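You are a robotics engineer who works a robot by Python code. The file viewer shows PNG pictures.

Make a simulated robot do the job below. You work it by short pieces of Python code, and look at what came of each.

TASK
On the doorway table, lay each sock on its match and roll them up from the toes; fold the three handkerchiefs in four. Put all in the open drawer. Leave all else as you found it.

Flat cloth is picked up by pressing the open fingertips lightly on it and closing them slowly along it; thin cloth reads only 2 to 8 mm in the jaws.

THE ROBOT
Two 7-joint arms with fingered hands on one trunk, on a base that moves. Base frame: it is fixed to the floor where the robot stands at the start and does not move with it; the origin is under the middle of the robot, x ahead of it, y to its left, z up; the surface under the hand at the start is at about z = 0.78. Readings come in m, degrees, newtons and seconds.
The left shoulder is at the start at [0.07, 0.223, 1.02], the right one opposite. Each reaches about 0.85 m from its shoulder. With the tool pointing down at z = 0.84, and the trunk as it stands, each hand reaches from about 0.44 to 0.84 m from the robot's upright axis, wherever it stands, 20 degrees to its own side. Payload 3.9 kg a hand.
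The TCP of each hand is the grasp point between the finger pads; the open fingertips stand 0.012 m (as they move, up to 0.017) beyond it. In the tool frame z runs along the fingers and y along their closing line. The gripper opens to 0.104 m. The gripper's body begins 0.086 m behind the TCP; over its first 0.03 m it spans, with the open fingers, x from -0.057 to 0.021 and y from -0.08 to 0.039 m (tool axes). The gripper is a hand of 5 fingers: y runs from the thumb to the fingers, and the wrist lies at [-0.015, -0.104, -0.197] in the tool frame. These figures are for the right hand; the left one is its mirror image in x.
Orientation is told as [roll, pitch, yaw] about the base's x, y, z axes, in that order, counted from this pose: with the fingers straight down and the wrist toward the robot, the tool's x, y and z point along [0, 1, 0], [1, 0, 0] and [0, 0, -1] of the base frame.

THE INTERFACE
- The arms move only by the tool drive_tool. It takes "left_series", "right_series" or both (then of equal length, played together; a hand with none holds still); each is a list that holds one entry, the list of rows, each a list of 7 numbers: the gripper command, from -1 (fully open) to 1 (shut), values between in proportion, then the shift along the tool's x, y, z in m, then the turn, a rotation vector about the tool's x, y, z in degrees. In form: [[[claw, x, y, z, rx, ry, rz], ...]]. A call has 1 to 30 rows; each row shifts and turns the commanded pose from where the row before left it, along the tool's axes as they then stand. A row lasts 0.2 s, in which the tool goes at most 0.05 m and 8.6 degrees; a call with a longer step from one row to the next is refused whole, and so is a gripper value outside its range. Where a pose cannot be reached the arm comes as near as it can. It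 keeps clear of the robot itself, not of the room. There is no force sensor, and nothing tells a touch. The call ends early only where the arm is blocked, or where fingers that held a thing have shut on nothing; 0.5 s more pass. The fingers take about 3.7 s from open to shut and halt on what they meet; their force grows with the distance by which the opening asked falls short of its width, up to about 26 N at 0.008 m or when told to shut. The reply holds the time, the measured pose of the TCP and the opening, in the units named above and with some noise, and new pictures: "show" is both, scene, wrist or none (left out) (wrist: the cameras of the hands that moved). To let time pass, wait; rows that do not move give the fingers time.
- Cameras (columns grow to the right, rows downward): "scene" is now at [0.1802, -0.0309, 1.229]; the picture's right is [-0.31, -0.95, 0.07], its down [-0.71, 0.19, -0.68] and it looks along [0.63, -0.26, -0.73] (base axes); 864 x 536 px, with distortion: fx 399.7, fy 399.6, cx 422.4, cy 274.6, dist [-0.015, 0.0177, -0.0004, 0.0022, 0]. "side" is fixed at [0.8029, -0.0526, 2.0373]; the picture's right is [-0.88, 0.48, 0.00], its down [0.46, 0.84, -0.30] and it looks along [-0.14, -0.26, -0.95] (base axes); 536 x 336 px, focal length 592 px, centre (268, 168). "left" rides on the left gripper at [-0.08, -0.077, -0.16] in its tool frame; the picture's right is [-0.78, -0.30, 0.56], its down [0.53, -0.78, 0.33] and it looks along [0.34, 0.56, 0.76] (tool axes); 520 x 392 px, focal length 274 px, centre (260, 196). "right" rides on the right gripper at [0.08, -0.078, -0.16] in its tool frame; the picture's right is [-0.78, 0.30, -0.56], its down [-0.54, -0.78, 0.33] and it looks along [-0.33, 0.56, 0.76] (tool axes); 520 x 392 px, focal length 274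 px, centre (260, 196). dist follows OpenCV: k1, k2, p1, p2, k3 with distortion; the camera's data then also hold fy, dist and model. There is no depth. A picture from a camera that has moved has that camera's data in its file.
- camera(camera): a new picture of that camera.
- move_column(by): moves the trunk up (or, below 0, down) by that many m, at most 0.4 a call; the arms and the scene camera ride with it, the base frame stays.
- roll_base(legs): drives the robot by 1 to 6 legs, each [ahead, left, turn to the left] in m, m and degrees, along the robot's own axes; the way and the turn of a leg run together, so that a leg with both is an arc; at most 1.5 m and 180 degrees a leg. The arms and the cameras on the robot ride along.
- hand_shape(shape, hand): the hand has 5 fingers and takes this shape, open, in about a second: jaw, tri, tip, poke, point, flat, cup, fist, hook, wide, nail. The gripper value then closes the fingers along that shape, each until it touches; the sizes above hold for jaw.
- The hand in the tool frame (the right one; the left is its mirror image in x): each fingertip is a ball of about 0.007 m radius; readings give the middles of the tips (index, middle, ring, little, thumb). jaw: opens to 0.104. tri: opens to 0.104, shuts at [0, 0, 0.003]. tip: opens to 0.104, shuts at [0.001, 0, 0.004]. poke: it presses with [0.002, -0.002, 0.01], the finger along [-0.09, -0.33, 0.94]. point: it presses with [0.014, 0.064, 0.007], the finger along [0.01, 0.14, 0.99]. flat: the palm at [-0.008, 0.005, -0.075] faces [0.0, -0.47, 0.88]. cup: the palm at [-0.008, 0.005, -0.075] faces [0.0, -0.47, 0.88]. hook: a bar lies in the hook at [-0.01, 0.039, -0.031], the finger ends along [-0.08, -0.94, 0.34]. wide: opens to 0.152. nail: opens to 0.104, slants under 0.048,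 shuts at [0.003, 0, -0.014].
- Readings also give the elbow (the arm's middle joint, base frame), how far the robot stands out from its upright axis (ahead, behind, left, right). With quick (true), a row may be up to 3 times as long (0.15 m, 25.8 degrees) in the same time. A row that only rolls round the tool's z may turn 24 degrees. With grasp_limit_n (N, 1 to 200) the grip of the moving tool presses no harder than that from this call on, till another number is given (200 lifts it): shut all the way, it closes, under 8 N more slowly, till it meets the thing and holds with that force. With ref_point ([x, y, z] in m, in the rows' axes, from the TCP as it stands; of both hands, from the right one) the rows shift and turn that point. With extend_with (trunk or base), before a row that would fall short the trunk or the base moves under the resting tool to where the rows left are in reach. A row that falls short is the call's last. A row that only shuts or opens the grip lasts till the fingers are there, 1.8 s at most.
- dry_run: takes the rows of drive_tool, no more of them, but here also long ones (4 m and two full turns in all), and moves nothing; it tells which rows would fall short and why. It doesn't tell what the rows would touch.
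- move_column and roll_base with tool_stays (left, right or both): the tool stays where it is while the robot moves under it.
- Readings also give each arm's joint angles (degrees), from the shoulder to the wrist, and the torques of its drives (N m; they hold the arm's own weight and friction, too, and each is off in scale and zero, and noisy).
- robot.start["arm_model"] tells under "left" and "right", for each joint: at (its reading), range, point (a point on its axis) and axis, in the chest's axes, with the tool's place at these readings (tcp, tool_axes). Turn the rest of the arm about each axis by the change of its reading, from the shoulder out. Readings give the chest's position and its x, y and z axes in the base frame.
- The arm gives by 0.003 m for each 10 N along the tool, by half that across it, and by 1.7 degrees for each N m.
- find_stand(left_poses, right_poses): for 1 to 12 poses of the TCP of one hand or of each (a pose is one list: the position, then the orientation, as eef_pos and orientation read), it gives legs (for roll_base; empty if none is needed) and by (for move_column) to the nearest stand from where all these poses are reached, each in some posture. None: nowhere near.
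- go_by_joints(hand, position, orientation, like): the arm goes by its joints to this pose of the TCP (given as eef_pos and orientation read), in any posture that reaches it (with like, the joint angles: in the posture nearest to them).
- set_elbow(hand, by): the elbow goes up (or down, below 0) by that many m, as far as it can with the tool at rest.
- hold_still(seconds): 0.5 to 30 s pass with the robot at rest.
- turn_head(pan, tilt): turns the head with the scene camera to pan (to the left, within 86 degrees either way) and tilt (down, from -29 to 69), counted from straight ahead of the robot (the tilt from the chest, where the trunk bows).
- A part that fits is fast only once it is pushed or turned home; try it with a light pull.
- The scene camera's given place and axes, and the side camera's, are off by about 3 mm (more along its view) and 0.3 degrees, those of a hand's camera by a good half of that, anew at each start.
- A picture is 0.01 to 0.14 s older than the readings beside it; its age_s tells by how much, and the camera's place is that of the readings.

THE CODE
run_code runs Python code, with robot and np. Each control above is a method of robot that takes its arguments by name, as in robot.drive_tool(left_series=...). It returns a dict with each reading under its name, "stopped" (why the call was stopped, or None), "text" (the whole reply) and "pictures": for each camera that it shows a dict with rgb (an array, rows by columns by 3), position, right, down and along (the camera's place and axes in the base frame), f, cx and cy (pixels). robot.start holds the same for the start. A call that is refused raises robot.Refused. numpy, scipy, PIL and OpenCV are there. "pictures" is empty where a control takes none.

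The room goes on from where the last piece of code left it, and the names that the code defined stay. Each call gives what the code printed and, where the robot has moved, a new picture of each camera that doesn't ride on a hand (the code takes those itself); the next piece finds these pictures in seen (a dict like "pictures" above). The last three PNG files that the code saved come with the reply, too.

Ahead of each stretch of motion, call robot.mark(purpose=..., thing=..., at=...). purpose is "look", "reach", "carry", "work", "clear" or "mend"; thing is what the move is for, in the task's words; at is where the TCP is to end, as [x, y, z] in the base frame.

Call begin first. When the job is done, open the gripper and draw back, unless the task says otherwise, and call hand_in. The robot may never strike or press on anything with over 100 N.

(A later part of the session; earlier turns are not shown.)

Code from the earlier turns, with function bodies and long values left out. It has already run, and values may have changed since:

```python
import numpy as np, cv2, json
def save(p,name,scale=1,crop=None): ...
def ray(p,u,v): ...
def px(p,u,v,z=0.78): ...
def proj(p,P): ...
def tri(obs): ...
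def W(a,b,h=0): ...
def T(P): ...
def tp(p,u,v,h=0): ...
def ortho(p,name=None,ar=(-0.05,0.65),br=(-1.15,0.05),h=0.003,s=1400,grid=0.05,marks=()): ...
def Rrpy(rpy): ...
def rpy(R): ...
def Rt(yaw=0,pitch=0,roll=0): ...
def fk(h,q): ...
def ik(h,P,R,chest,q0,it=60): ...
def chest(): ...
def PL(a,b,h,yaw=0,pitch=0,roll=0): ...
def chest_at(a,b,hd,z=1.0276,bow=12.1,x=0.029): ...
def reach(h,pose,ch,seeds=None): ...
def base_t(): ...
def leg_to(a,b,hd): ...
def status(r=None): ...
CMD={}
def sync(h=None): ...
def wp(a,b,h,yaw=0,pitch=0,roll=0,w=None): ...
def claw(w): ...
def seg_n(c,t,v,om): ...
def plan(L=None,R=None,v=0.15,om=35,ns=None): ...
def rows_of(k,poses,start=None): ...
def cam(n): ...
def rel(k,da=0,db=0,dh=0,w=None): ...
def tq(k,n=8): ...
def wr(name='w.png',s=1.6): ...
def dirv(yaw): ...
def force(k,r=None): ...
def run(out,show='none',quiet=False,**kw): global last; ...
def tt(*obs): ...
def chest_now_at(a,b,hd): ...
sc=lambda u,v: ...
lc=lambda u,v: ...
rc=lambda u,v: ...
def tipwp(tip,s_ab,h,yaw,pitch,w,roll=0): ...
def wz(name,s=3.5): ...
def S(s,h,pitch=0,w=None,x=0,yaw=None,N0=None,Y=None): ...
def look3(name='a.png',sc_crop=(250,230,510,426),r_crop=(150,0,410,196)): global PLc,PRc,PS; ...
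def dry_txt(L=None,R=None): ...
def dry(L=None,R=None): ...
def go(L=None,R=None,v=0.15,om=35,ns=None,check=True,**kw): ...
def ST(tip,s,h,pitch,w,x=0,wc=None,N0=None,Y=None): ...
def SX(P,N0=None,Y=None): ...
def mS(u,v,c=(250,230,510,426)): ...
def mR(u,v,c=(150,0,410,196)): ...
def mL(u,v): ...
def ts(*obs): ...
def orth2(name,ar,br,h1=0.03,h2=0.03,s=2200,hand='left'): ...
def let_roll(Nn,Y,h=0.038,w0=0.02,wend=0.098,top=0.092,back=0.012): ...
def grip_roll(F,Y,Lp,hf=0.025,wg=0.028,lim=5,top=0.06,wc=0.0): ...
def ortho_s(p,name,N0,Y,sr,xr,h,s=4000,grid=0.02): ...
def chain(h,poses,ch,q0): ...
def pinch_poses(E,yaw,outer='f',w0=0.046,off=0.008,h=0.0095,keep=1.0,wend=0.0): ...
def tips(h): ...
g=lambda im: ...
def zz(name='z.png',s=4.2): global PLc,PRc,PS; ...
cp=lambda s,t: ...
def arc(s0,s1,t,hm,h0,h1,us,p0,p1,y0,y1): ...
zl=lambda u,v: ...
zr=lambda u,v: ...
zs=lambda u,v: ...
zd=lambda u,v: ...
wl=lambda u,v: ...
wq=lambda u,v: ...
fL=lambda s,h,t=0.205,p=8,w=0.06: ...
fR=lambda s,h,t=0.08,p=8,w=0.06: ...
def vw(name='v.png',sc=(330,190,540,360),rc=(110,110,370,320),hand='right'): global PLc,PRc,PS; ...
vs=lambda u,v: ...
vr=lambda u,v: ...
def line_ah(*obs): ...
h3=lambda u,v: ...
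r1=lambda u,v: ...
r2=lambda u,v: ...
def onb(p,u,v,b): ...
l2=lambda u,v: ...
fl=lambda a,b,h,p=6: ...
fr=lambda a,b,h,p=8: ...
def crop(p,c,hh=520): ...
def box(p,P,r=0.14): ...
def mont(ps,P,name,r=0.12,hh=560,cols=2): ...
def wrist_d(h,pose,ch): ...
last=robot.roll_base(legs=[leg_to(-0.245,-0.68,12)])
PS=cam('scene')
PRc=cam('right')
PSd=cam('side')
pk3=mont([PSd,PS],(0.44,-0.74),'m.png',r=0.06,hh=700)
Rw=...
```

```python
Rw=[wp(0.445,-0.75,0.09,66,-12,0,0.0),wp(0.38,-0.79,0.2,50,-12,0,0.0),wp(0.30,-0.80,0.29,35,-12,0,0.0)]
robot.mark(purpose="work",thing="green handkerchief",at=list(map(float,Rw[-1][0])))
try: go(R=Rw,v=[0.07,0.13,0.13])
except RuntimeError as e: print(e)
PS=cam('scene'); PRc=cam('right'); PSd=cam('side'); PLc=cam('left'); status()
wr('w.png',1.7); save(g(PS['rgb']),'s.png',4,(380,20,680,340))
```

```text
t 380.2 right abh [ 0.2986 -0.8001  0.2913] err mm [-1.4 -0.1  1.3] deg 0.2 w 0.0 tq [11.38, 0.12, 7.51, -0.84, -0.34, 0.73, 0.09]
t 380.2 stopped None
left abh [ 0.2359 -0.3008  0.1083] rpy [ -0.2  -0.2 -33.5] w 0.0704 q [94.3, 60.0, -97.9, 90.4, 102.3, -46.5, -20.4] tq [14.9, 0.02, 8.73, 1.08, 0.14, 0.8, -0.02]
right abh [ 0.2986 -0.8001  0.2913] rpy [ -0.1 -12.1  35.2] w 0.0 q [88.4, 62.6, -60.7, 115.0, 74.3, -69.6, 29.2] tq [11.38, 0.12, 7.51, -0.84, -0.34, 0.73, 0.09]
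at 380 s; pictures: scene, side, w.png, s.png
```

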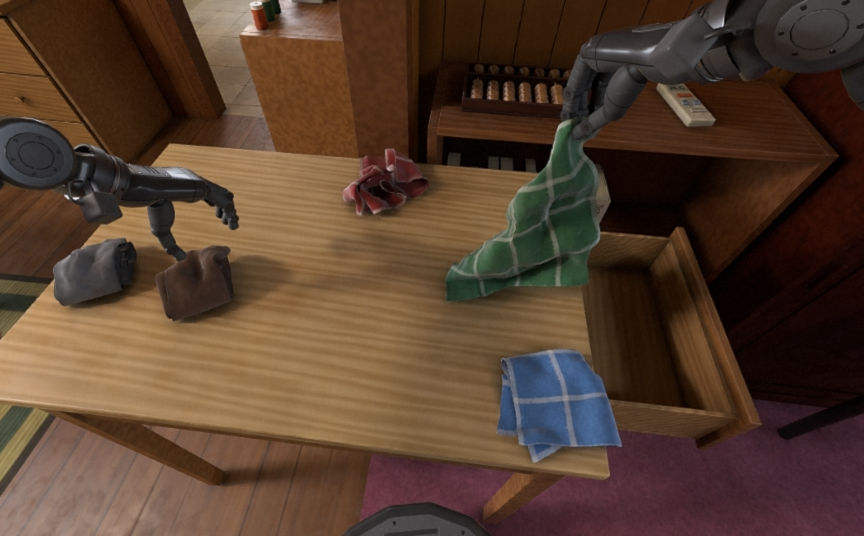

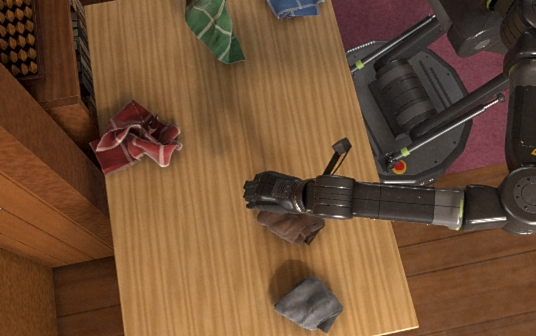

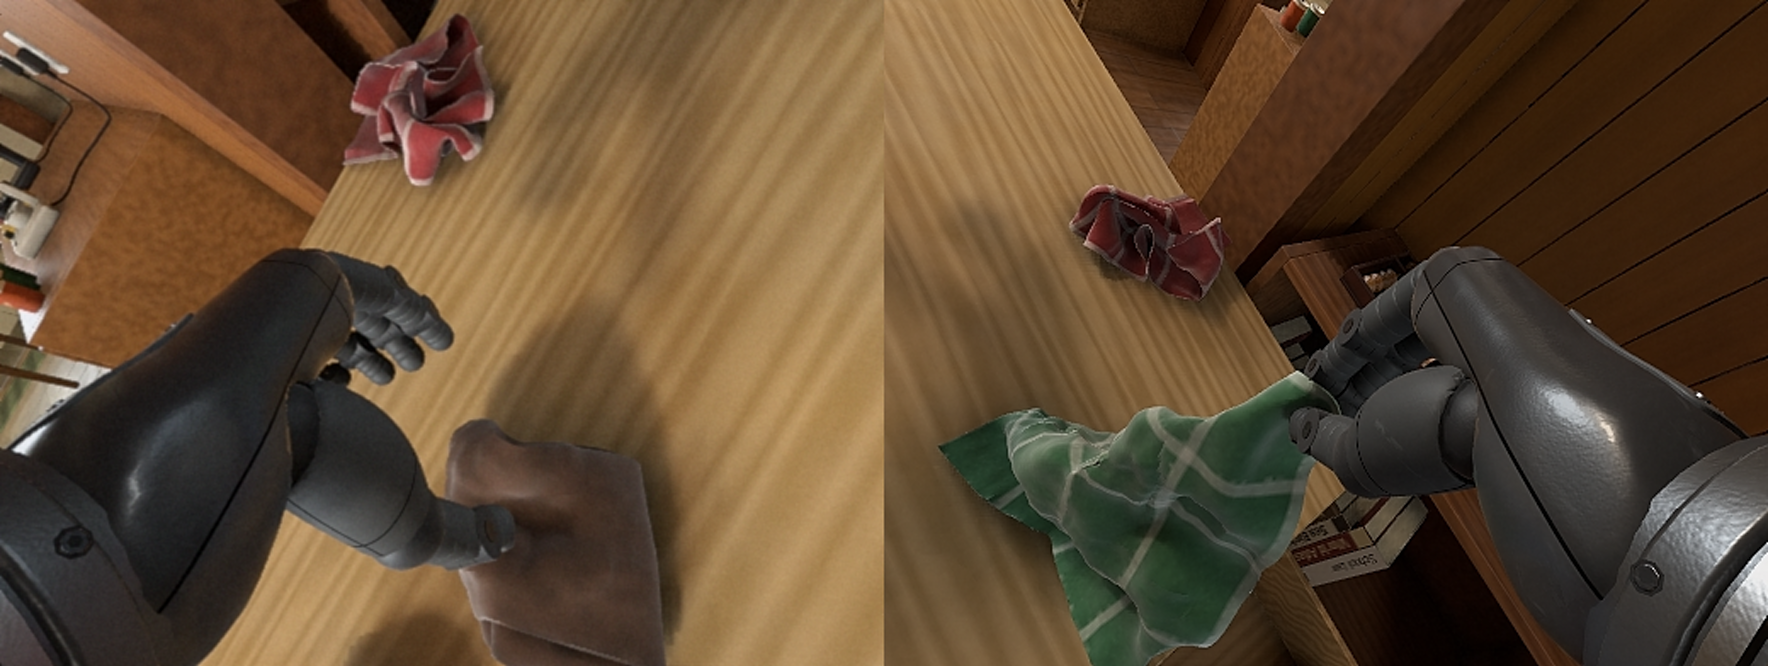

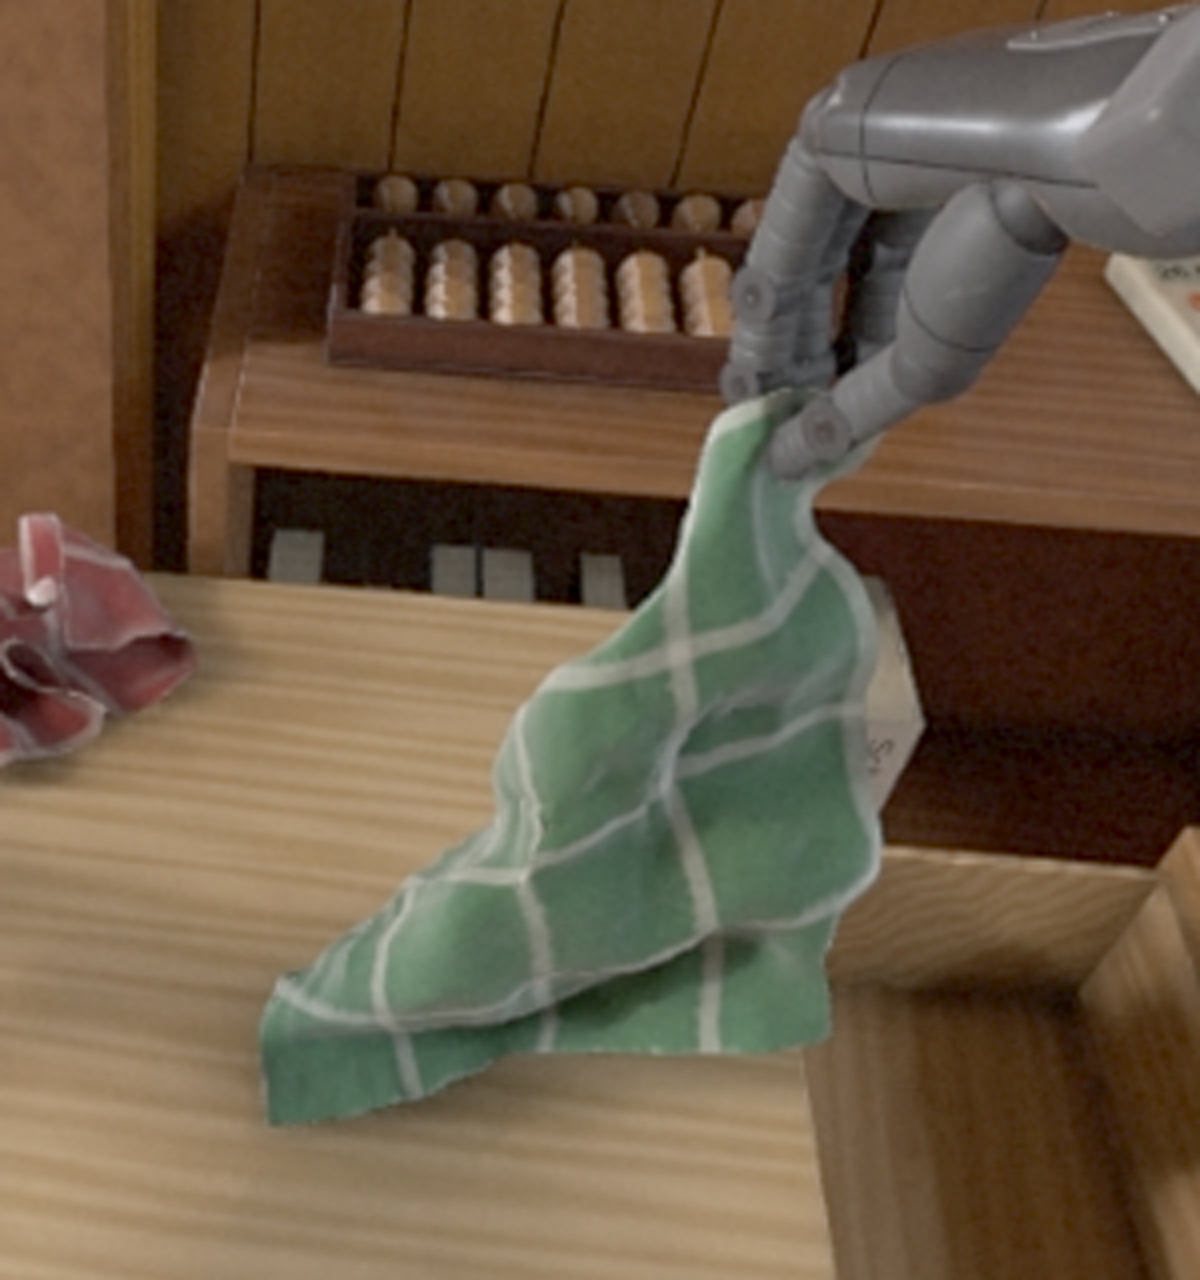

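```python
save(g(PSd['rgb']),'sd.png',10,(165,0,275,80))
for Rw in ([wp(0.27,-0.74,0.37,60,-20,0,0.0),wp(0.24,-0.68,0.385,80,-20,0,0.0)],[wp(0.33,-0.72,0.31,55,-15,0,0.0),wp(0.33,-0.66,0.32,70,-15,0,0.0)]):
    print(dry_txt(R=Rw).split('\n')[0])
```

```text
every row is in reach
every row is in reach
at 382 s; pictures: scene, side, sd.png
```

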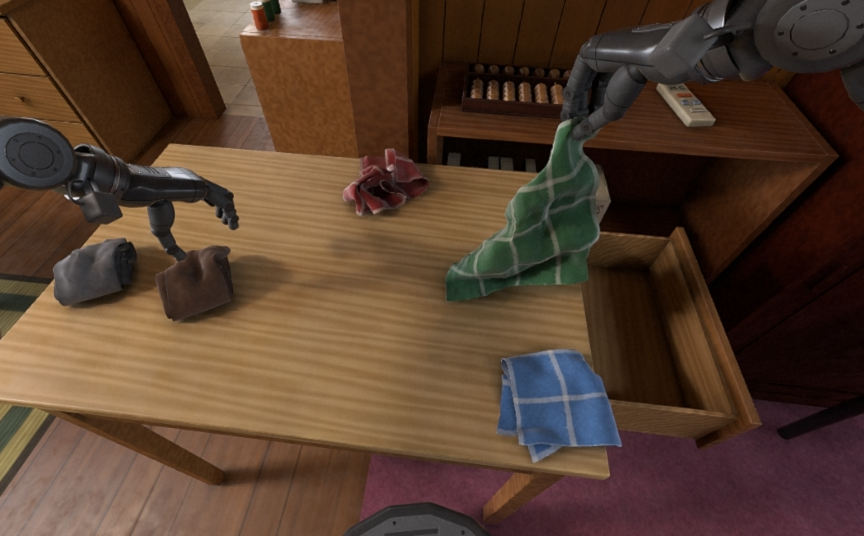

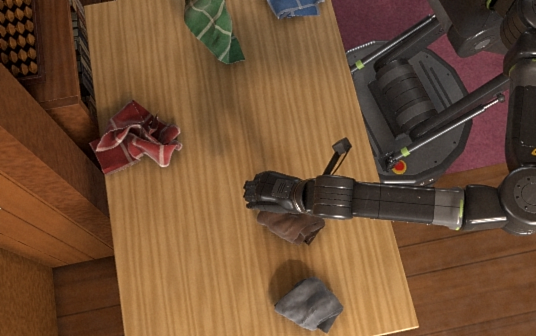

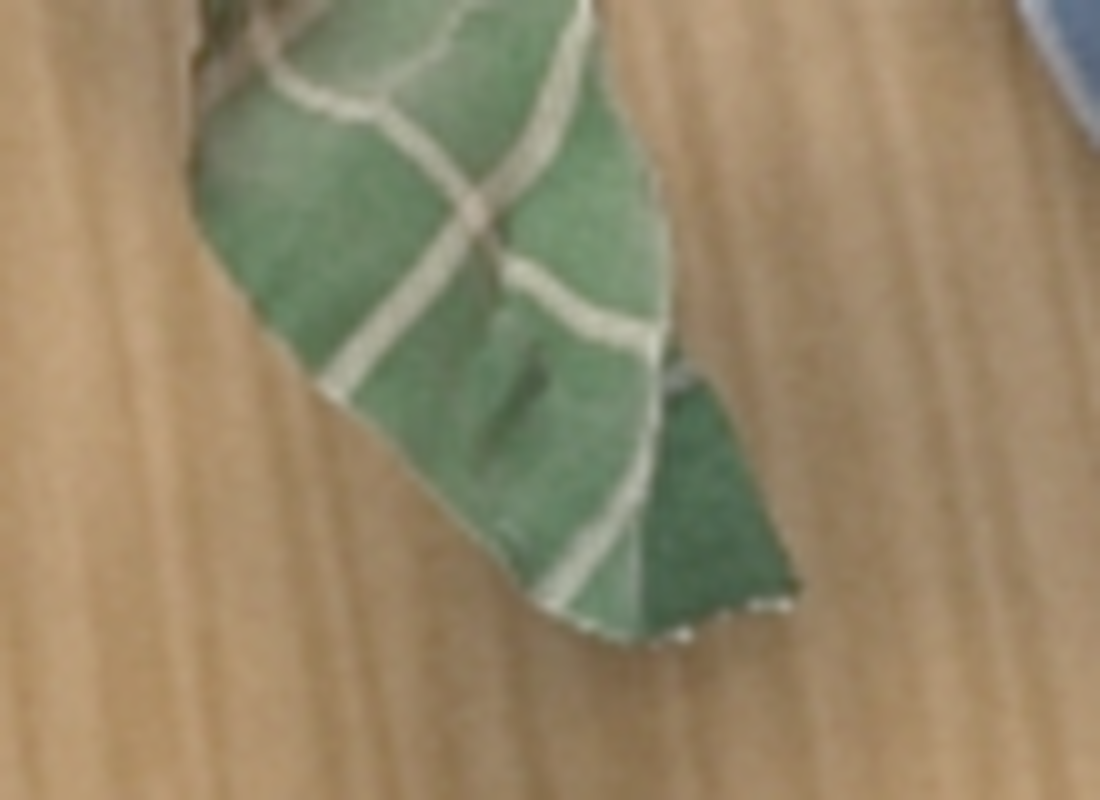

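```python
Rw=[wp(0.275,-0.76,0.36,62,-18,0,0.0),wp(0.245,-0.70,0.385,98,-20,0,0.0)]
Lw=[wp(0.27,-0.40,0.125,-55,-8,0,0.065),wp(0.30,-0.53,0.135,-76,-15,0,0.06)]
robot.mark(purpose="reach",thing="green handkerchief",at=list(map(float,W(0.31,-0.68,0.12))))
try: go(L=Lw,R=Rw,v=0.13,om=32)
except RuntimeError as e: print(e)
PS=cam('scene'); PRc=cam('right'); PSd=cam('side'); PLc=cam('left'); status()
wr('w.png',1.7); save(g(PS['rgb']),'s.png',3,(300,0,620,380)); save(g(PSd['rgb']),'sd.png',8,(150,0,300,110))
```

```text
t 385.4 left abh [ 0.2993 -0.5299  0.136 ] err mm [-0.7  0.1  1. ] deg 0.1 w 0.0604 tq [18.43, 0.73, 8.52, 2.29, 0.72, 0.48, -0.05]
t 385.4 right abh [ 0.2436 -0.7002  0.3855] err mm [-1.4 -0.2  0.5] deg 0.3 w 0.0 tq [14.05, 0.38, 6.81, 0.47, 0.71, 0.85, 0.1]
t 385.4 stopped None
left abh [ 0.2993 -0.5299  0.136 ] rpy [  0.  -15.  -75.9] w 0.0604 q [85.2, 30.2, -83.2, 70.1, 125.7, -57.7, -61.6] tq [18.43, 0.73, 8.52, 2.29, 0.72, 0.48, -0.05]
right abh [ 0.2436 -0.7002  0.3855] rpy [  0.2 -20.1  97.8] w 0.0 q [91.4, 41.7, -49.6, 87.3, 120.6, -81.7, -32.9] tq [14.05, 0.38, 6.81, 0.47, 0.71, 0.85, 0.1]
at 386 s; pictures: scene, side, w.png, s.png, sd.png
```

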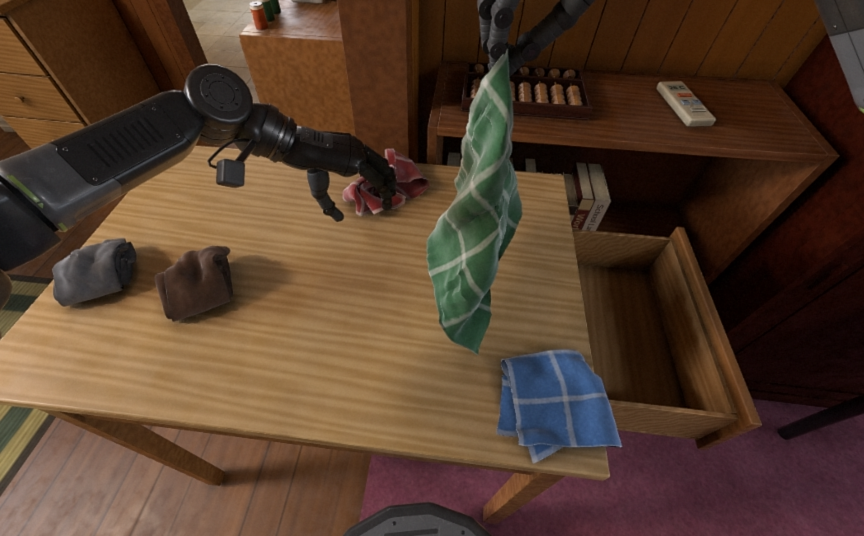

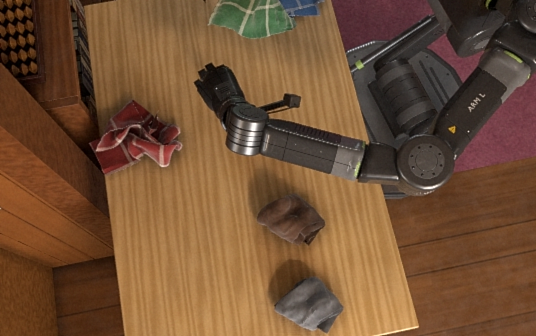

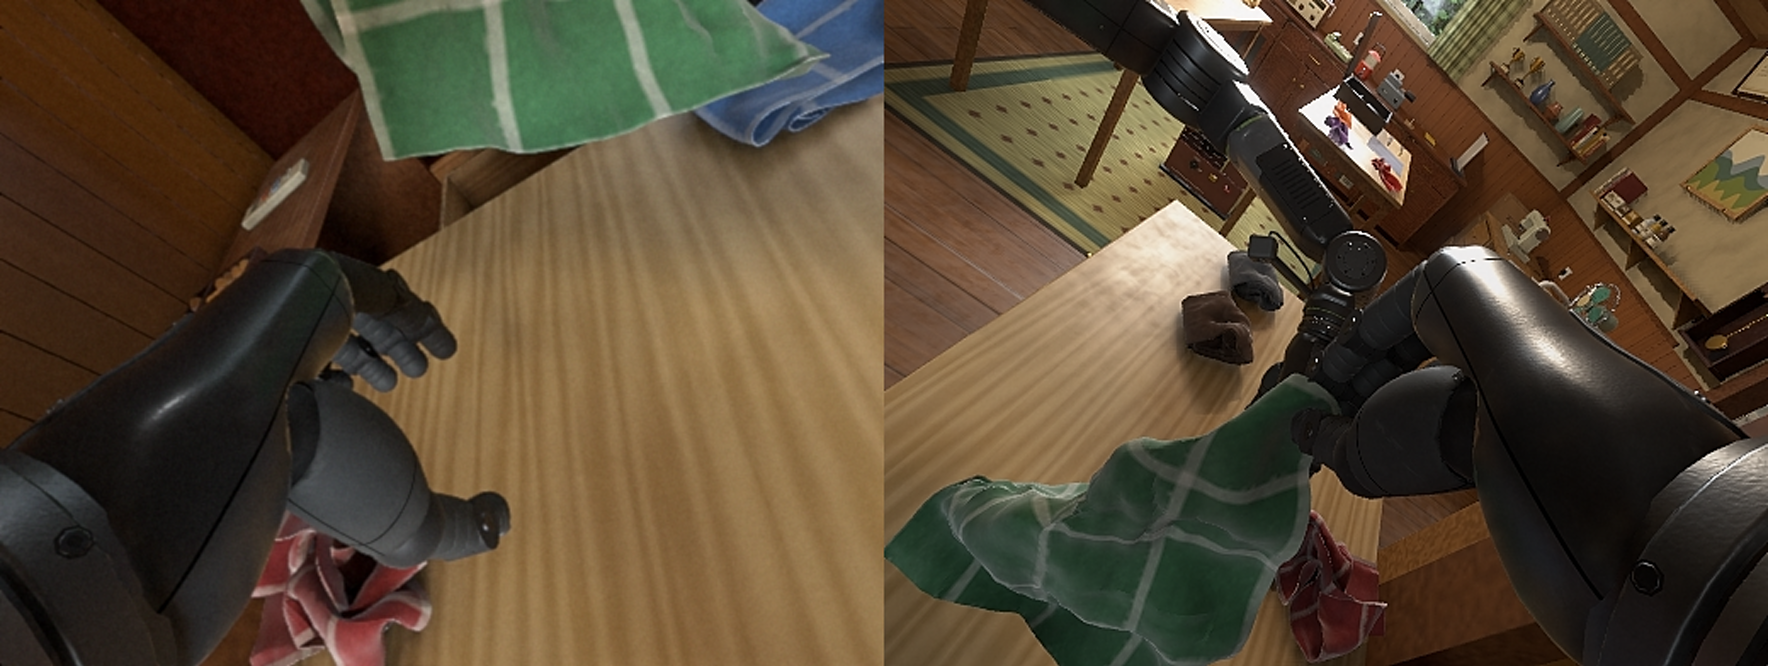

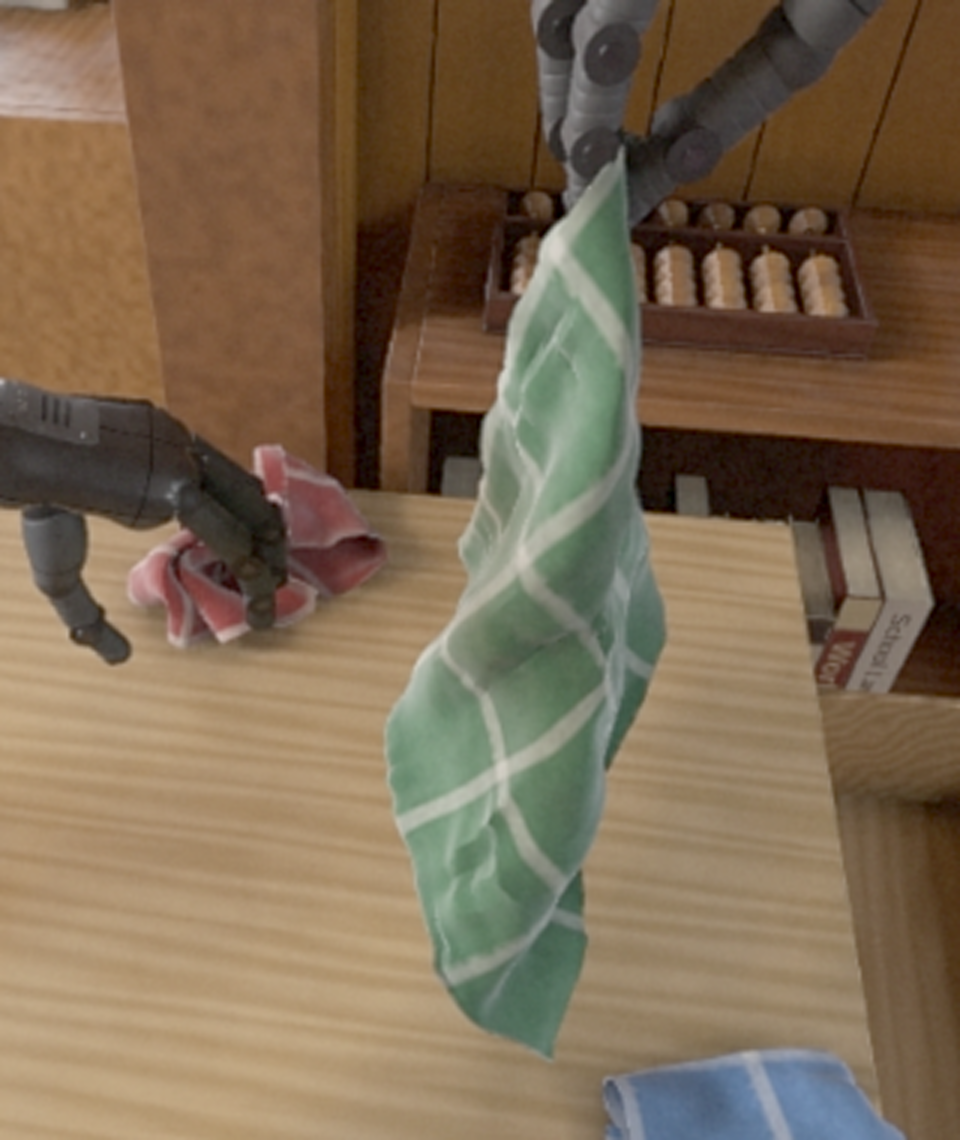

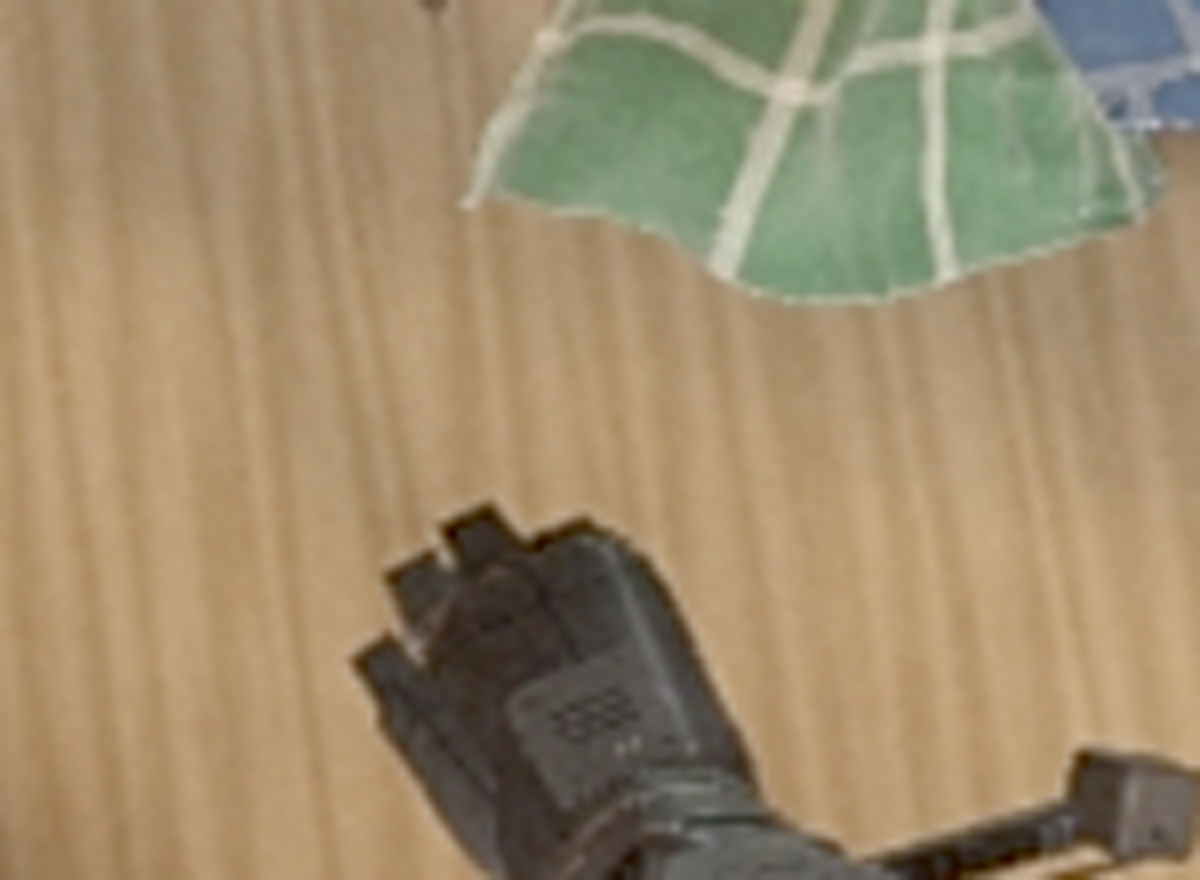

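```python
sd=lambda u,v:(PSd,150+u/8,v/8); sc=lambda u,v:(PS,300+u/3,v/3); wl=lambda u,v:(PLc,u/1.7,v/1.7)
print('G3'); G3=tt(wl(385,160),sd(468,207),sc(463,548)); G3=tt(wl(385,160),sd(468,207))
print('border line'); B1=tt(wl(343,22),sd(548,42))
print('bottom line1'); E1=tt(wl(513,151),sd(722,270))
print('bottom line2'); E2=tt(wl(663,116),sd(945,275),sc(400,828))
print('cross'); X1=tt(wl(488,0),sd(790,92))
print('tip G1'); tt(wl(828,56),sd(1168,180),sc(553,1057))
```

```text
G3
[ 0.3073 -0.6624  0.1918] [0.4 2.6 2.5]
[ 0.306  -0.6589  0.1932] [0.1 0.1]
border line
[ 0.2795 -0.6661  0.2489] [0.2 0.2]
bottom line1
[ 0.245  -0.6435  0.1663] [0.8 0.8]
bottom line2
[ 0.1845 -0.6485  0.1375] [0.6 0.9 0.4]
cross
[ 0.2229 -0.6586  0.2198] [1.1 1.1]
tip G1
[ 0.1079 -0.7147  0.0747] [ 5.3 12.1 11.4]
at 386 s; pictures: none, as the robot has not moved
```

```python
status()
print(CMD)
PS=cam('scene');PLc=cam('left');PRc=cam('right');PSd=cam('side')
save(g(PS['rgb']),'s.png',1.5);save(g(PLc['rgb']),'l.png',2);save(g(PSd['rgb']),'sd.png',2)
```

```text
t 385.4 stopped None
left abh [ 0.2993 -0.5299  0.136 ] rpy [  0.  -15.  -75.9] w 0.0604 q [85.2, 30.2, -83.2, 70.1, 125.7, -57.7, -61.6] tq [18.43, 0.73, 8.52, 2.29, 0.72, 0.48, -0.05]
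right abh [ 0.2436 -0.7002  0.3855] rpy [  0.2 -20.1  97.8] w 0.0 q [91.4, 41.7, -49.6, 87.3, 120.6, -81.7, -32.9] tq [14.05, 0.38, 6.81, 0.47, 0.71, 0.85, 0.1]
{'left': [array([ 0.63394101, -0.54568172,  0.915     ]), array([[ 9.98134798e-01, -5.89683610e-02, -1.58005247e-02],
       [-6.10485395e-02, -9.64124180e-01, -2.58336295e-01],
       [ 3.32082421e-17,  2.58819045e-01, -9.65925826e-01]]), 0.06], 'right': [array([ 0.53036659, -0.69127479,  1.165     ]), array([[-9.86285602e-01,  1.55094017e-01,  5.64496058e-02],
       [ 1.65047606e-01,  9.26805302e-01,  3.37329543e-01],
       [-6.43503314e-18,  3.42020143e-01, -9.39692621e-01]]), 0.0]}
at 388 s; pictures: s.png, l.png, sd.png
```

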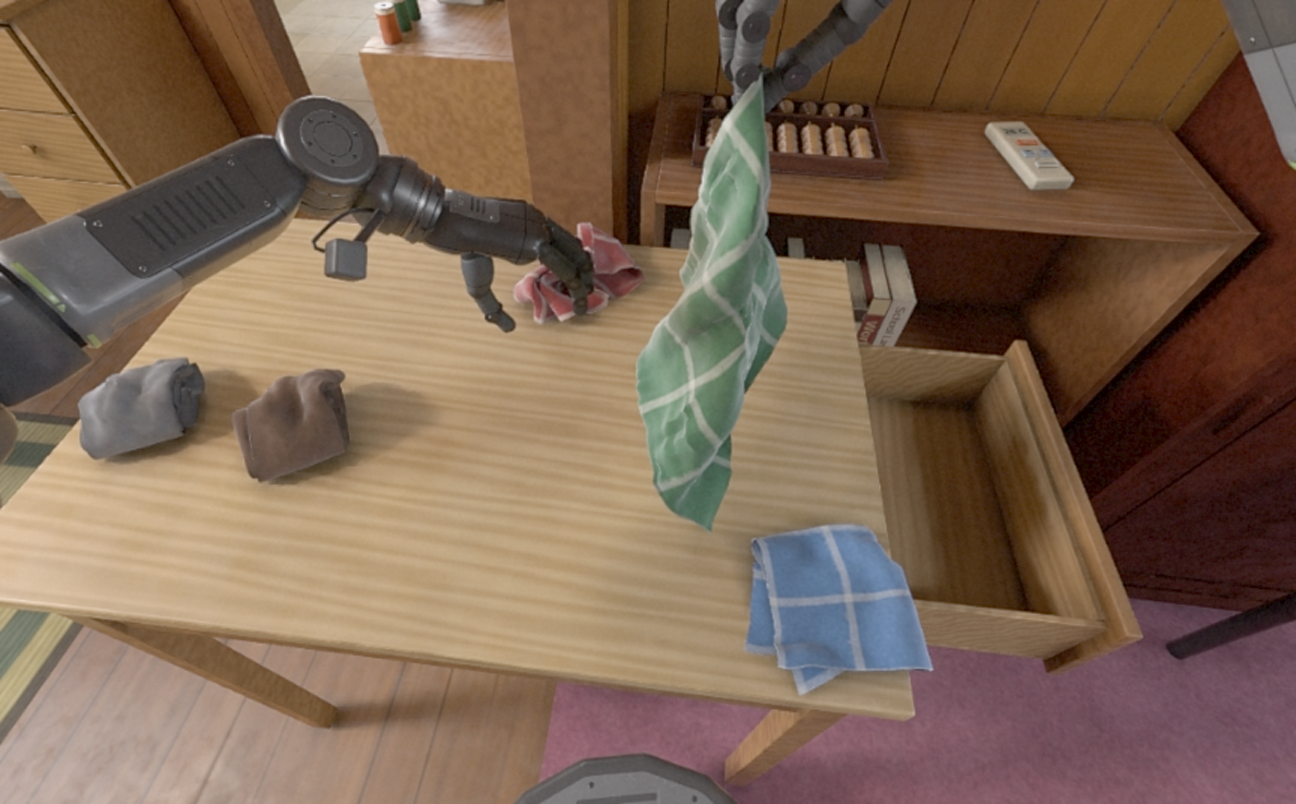

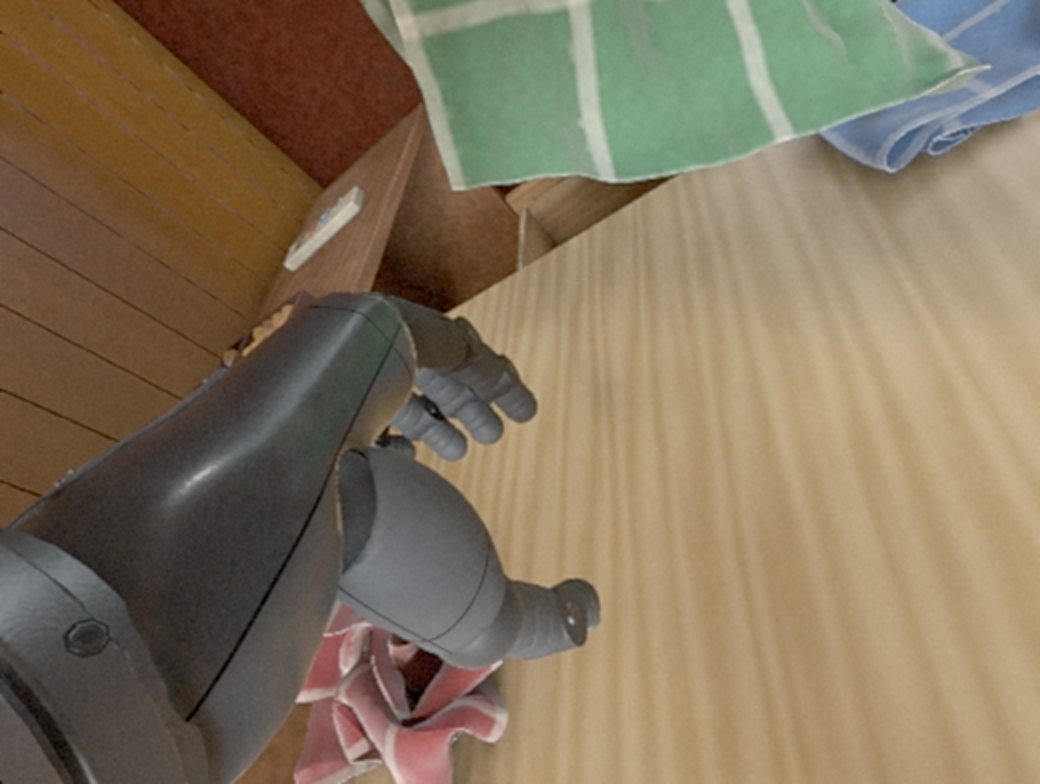

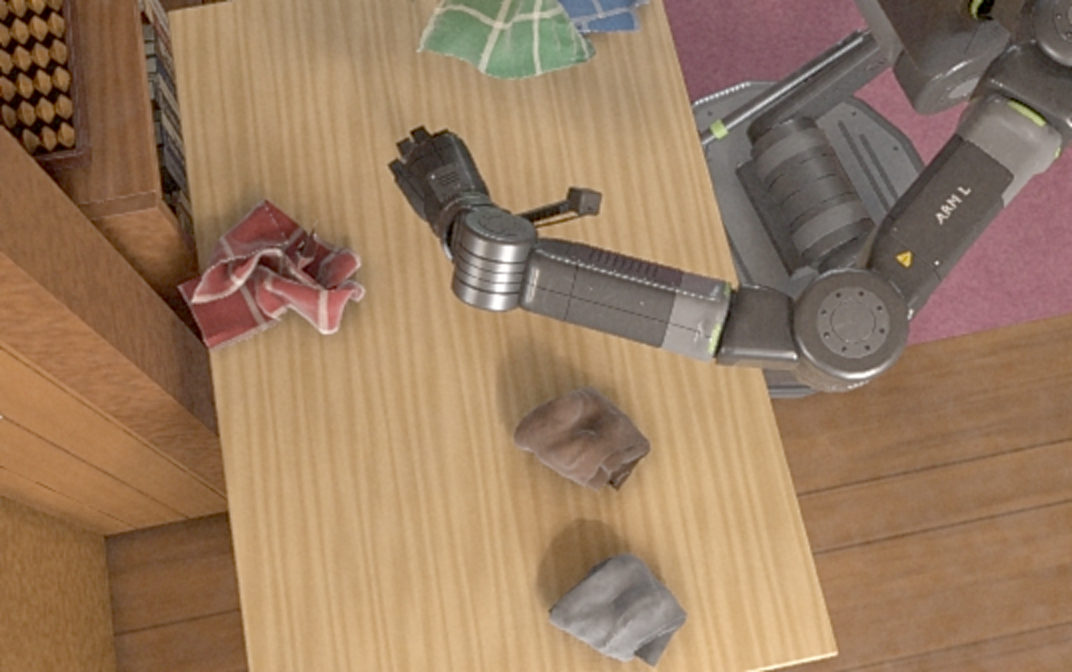

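```python
print(tt((PLc,453/2,190/2),(PSd,418/2,48/2)))
for r in (-30,30):
    p=wp(0.28,-0.657,0.203,-85,0,r,0.05); 
    R=p[1]; print(r,[np.round(T(W(0,0,0)+R[:,i]),2) for i in range(3)])
ch=chest_now_at(*base_t()) if True else None
print(base_t())
for yaw in (-70,-85):
  for pit in (0,-15,-30):
    for r in (-45,-30,-15,0,15,30,45):
        try:
            s=dry_txt([wp(0.32,-0.657,0.203,yaw,pit,r,0.05),wp(0.28,-0.657,0.203,yaw,pit,r,0.05)],None)
        except Exception as e: s=str(e)
        print(yaw,pit,r,str(s)[:140].replace('\n',' '))
```

```text
[ 0.3059 -0.662   0.1925] [1.9 1.9]
[ 0.30593929 -0.66196621  0.19246435]
-30 [array([ 0.86,  0.08, -0.5 ]), array([ 0.09, -1.  ,  0.  ]), array([-0.5 , -0.04, -0.87])]
30 [array([0.86, 0.08, 0.5 ]), array([ 0.09, -1.  ,  0.  ]), array([ 0.5 ,  0.04, -0.87])]
[-0.23970913 -0.68267836 11.5       ]
-70 0 -45 left hand would fall short: row 1, 2 (row 1: the arm is stretched; short by 0.053 m and 17.0 degrees; the last pose is in reach with the tru
-70 0 -30 left hand would fall short: row 1 (row 1: the arm is stretched; short by 0.018 m and 4.0 degrees; another posture of the arm reaches the las
-70 0 -15 every row is in reach left fingertips at the last pose, as now bent (base frame): [[0.57, -0.698, 0.982], [0.587, -0.698, 0.977], [0.603, -0
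-70 0 0 every row is in reach left fingertips at the last pose, as now bent (base frame): [[0.571, -0.698, 0.98], [0.588, -0.698, 0.98], [0.604, -0.
-70 0 15 every row is in reach left fingertips at the last pose, as now bent (base frame): [[0.572, -0.698, 0.978], [0.589, -0.698, 0.983], [0.603, -
-70 0 30 every row is in reach left fingertips at the last pose, as now bent (base frame): [[0.574, -0.698, 0.977], [0.588, -0.698, 0.986], [0.601, -
-70 0 45 every row is in reach left fingertips at the last pose, as now bent (base frame): [[0.575, -0.698, 0.977], [0.587, -0.698, 0.989], [0.597, -
-70 -15 -45 left hand would fall short: row 1 (row 1: the arm is stretched; short by 0.047 m and 14.0 degrees; another posture of the arm reaches the la
-70 -15 -30 every row is in reach left fingertips at the last pose, as now bent (base frame): [[0.57, -0.697, 0.993], [0.585, -0.699, 0.985], [0.6, -0.7
-70 -15 -15 every row is in reach left fingertips at the last pose, as now bent (base frame): [[0.57, -0.697, 0.991], [0.587, -0.699, 0.987], [0.603, -0
-70 -15 0 every row is in reach left fingertips at the last pose, as now bent (base frame): [[0.571, -0.698, 0.989], [0.588, -0.698, 0.99], [0.604, -0
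-70 -15 15 every row is in reach left fingertips at the last pose, as now bent (base frame): [[0.572, -0.698, 0.988], [0.589, -0.697, 0.993], [0.603, -
-70 -15 30 every row is in reach left fingertips at the last pose, as now bent (base frame): [[0.574, -0.698, 0.987], [0.588, -0.696, 0.996], [0.6, -0.
-70 -15 45 every row is in reach left fingertips at the last pose, as now bent (base frame): [[0.575, -0.698, 0.987], [0.587, -0.696, 0.998], [0.596, -
-70 -30 -45 left hand would fall short: row 1 (row 1: the arm is stretched; short by 0.047 m and 15.0 degrees; another posture of the arm reaches the la
-70 -30 -30 every row is in reach left fingertips at the last pose, as now bent (base frame): [[0.569, -0.693, 1.002], [0.584, -0.698, 0.995], [0.6, -0.
-70 -30 -15 every row is in reach left fingertips at the last pose, as now bent (base frame): [[0.57, -0.694, 1.0], [0.586, -0.697, 0.997], [0.603, -0.6
-70 -30 0 every row is in reach left fingertips at the last pose, as now bent (base frame): [[0.571, -0.695, 0.999], [0.588, -0.695, 0.999], [0.604, -
-70 -30 15 every row is in reach left fingertips at the last pose, as now bent (base frame): [[0.572, -0.696, 0.998], [0.588, -0.694, 1.002], [0.603, -
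-70 -30 30 every row is in reach left fingertips at the last pose, as now bent (base frame): [[0.574, -0.696, 0.997], [0.588, -0.692, 1.005], [0.6, -0.
-70 -30 45 every row is in reach left fingertips at the last pose, as now bent (base frame): [[0.575, -0.696, 0.996], [0.587, -0.691, 1.007], [0.596, -
-85 0 -45 left hand would fall short: row 1, 2 (row 1: the arm is stretched; short by 0.07 m and 23.0 degrees; no clear posture reaches the last pose 
-85 0 -30 left hand would fall short: row 1, 2 (row 1: the arm is stretched; short by 0.047 m and 11.0 degrees; the last pose is in reach with the tru
-85 0 -15 left hand would fall short: row 1 (row 1: the arm is stretched; short by 0.008 m and 1.0 degrees; another posture of the arm reaches the las
-85 0 0 every row is in reach left fingertips at the last pose, as now bent (base frame): [[0.561, -0.696, 0.98], [0.578, -0.7, 0.98], [0.593, -0.70
-85 0 15 every row is in reach left fingertips at the last pose, as now bent (base frame): [[0.563, -0.696, 0.978], [0.578, -0.7, 0.983], [0.593, -0.
-85 0 30 every row is in reach left fingertips at the last pose, as now bent (base frame): [[0.564, -0.696, 0.977], [0.578, -0.7, 0.986], [0.59, -0.7
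-85 0 45 every row is in reach left fingertips at the last pose, as now bent (base frame): [[0.566, -0.697, 0.977], [0.577, -0.7, 0.989], [0.586, -0.
-85 -15 -45 left hand would fall short: row 1, 2 (row 1: the arm is stretched; short by 0.071 m and 24.0 degrees; the last pose is in reach with the tru
-85 -15 -30 left hand would fall short: row 1, 2 (row 1: the arm is stretched; short by 0.045 m and 10.0 degrees; the last pose is in reach with the tru
-85 -15 -15 every row is in reach left fingertips at the last pose, as now bent (base frame): [[0.561, -0.695, 0.991], [0.576, -0.7, 0.987], [0.592, -0.
-85 -15 0 every row is in reach left fingertips at the last pose, as now bent (base frame): [[0.561, -0.695, 0.989], [0.578, -0.7, 0.99], [0.594, -0.7
-85 -15 15 every row is in reach left fingertips at the last pose, as now bent (base frame): [[0.563, -0.696, 0.988], [0.579, -0.699, 0.993], [0.593, -
-85 -15 30 every row is in reach left fingertips at the last pose, as now bent (base frame): [[0.564, -0.697, 0.987], [0.579, -0.699, 0.996], [0.591, -
-85 -15 45 every row is in reach left fingertips at the last pose, as now bent (base frame): [[0.566, -0.697, 0.987], [0.578, -0.698, 0.998], [0.588, -
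-85 -30 -45 left hand would fall short: row 1, 2 (row 1: the arm is stretched; short by 0.073 m and 26.0 degrees; the last pose is in reach with the tru
-85 -30 -30 left hand would fall short: row 1 (row 1: the arm is stretched; short by 0.046 m and 11.0 degrees; the last pose is in reach with the trunk 
-85 -30 -15 every row is in reach left fingertips at the last pose, as now bent (base frame): [[0.561, -0.692, 1.0], [0.577, -0.698, 0.997], [0.593, -0.
-85 -30 0 every row is in reach left fingertips at the last pose, as now bent (base frame): [[0.562, -0.693, 0.999], [0.578, -0.697, 0.999], [0.594, -
-85 -30 15 every row is in reach left fingertips at the last pose, as now bent (base frame): [[0.563, -0.694, 0.998], [0.579, -0.696, 1.002], [0.594, -
-85 -30 30 every row is in reach left fingertips at the last pose, as now bent (base frame): [[0.565, -0.695, 0.997], [0.58, -0.694, 1.005], [0.593, -0
-85 -30 45 every row is in reach left fingertips at the last pose, as now bent (base frame): [[0.566, -0.695, 0.996], [0.579, -0.693, 1.007], [0.589, -
at 389 s; pictures: scene, side
```

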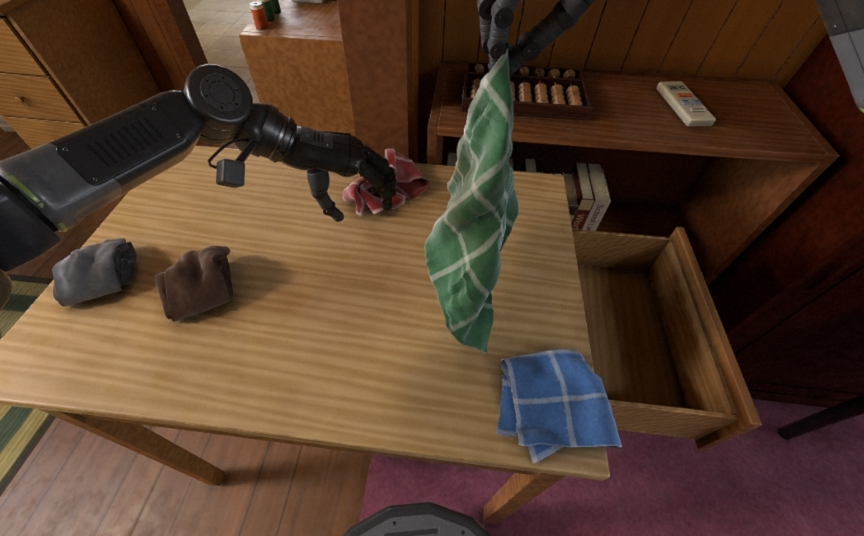

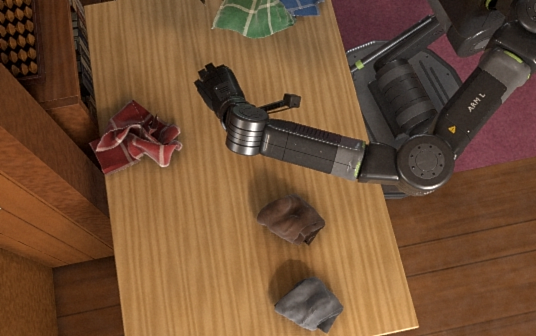

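```python
PS=cam('scene');PRc=cam('right')
save(g(PS['rgb']),'s.png',3,(380,20,600,380));save(g(PRc['rgb']),'r.png',2)
for P in [(0.306,-0.662,0.1925),(0.2795,-0.666,0.249),(0.244,-0.7,0.385)]:
    print(P,proj(PS,W(*P)),proj(PRc,W(*P)))
```

```text
(0.306, -0.662, 0.1925) [452.42484684 183.73333293] [202.79131144 329.58435948]
(0.2795, -0.666, 0.249) [457.22539637 161.7882947 ] [208.44942177 304.15814628]
(0.244, -0.7, 0.385) [503.6950841   63.88461986] [252.62965366 247.41289981]
at 389 s; pictures: s.png, r.png
```

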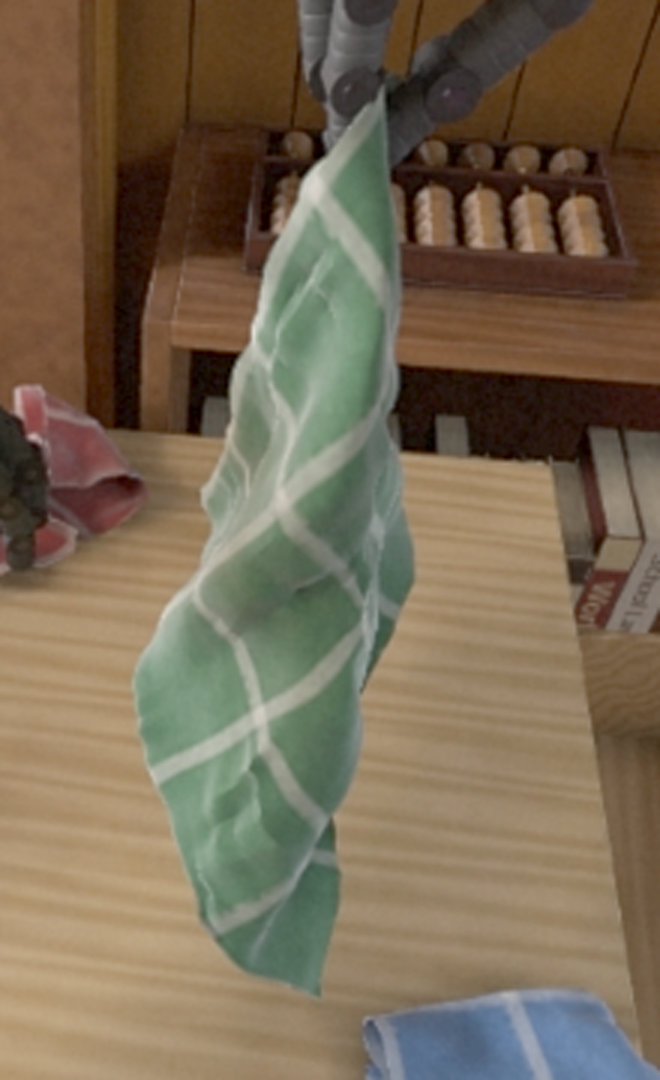

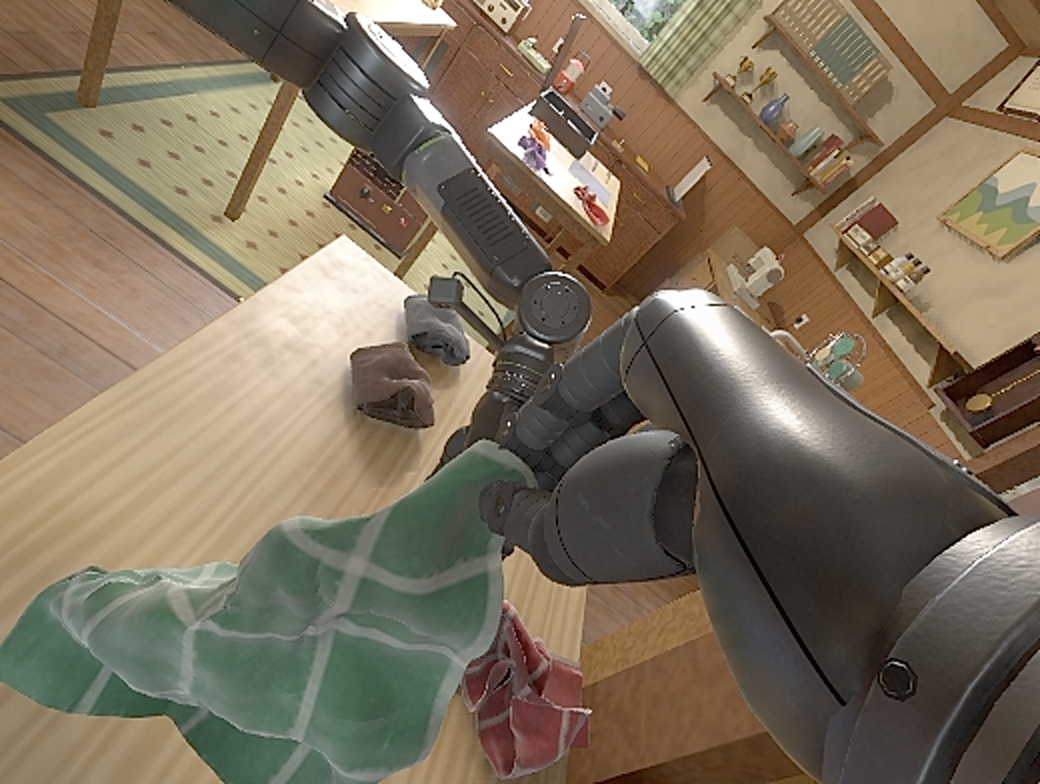

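```python
for (u,v),hs in (((495,585),(0.35,0.34,0.33)),((465,665),(0.29,0.28,0.27)),((430,750),(0.27,0.25,0.23)),((350,775),(0.23,0.21,0.19))):
    for h in hs:
        P=tp(PRc,u/2,v/2,h)
        P=np.array([P[0],P[1],h])
        print((u,v),np.round(P,3),np.round((proj(PS,W(*P))-[380,20])*3),np.round(proj(PLc,W(*P))*2),np.round(proj(PSd,W(*P))*2))
```

```text
(495, 585) [ 0.268 -0.706  0.35 ] [371. 206.] [ 200. -362.] [433. -92.]
(495, 585) [ 0.274 -0.698  0.34 ] [342. 224.] [ 212. -301.] [429. -77.]
(495, 585) [ 0.279 -0.69   0.33 ] [315. 242.] [ 223. -244.] [426. -61.]
(465, 665) [ 0.296 -0.704  0.29 ] [338. 319.] [312. -76.] [409. -44.]
(465, 665) [ 0.302 -0.698  0.28 ] [319. 333.] [321. -36.] [406. -32.]
(465, 665) [ 0.307 -0.691  0.27 ] [301. 347.] [329.   3.] [403. -19.]
(430, 750) [ 0.302 -0.733  0.27 ] [404. 361.] [362. -35.] [401. -57.]
(430, 750) [ 0.312 -0.724  0.25 ] [374. 387.] [377.  28.] [395. -35.]
(430, 750) [ 0.322 -0.716  0.23 ] [347. 411.] [392.  86.] [389. -14.]
(350, 775) [ 0.286 -0.742  0.23 ] [408. 466.] [451.  17.] [419. -42.]
(350, 775) [ 0.294 -0.735  0.21 ] [383. 491.] [466.  69.] [415. -23.]
(350, 775) [ 0.301 -0.728  0.19 ] [360. 513.] [480. 117.] [411.  -5.]
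at 389 s; pictures: none, as the robot has not moved
```

```python
robot.mark(purpose="reach",thing="green handkerchief, second corner",at=list(W(0.28,-0.658,0.203)))
L=[wp(0.335,-0.585,0.175,-72,-13,-8,0.055),wp(0.335,-0.652,0.205,-72,-12,-18,0.05)]
print(dry_txt(L+[wp(0.28,-0.658,0.203,-74,-12,-25,0.05)],None)[:200])
go(L=L,v=0.12)
status()
PS=cam('scene');PLc=cam('left');PSd=cam('side')
save(g(PS['rgb']),'s.png',3,(330,20,600,300));save(g(PLc['rgb']),'l.png',2);save(g(PSd['rgb']),'sd.png',4,(130,0,330,120))
```

```text
every row is in reach
left fingertips at the last pose, as now bent (base frame): [[0.567, -0.698, 0.99], [0.582, -0.701, 0.984], [0.598, -0.702, 0.98], [0.618, -0.703, 0.985], [0.575, -0.625, 0.973]]
t 391.7 left abh [ 0.3342 -0.6524  0.2059] err mm [-0.8 -0.4  0.9] deg 0.4 w 0.0496 tq [21.24, 0.24, 5.9, 2.18, 0.8, 0.44, 0.01]
t 391.7 stopped None
left abh [ 0.3342 -0.6524  0.2059] rpy [-17.7 -11.7 -72. ] w 0.0496 q [93.8, 0.0, -82.5, 31.8, 132.5, -76.7, -52.3] tq [21.24, 0.24, 5.9, 2.18, 0.8, 0.44, 0.01]
right abh [ 0.2441 -0.7006  0.3853] rpy [  0.2 -20.1  97.8] w 0.0 q [92.1, 42.0, -50.8, 87.3, 121.2, -81.1, -33.2] tq [14.09, 0.19, 6.57, 0.24, 0.67, 0.83, 0.08]
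at 392 s; pictures: scene, side, s.png, l.png, sd.png
```

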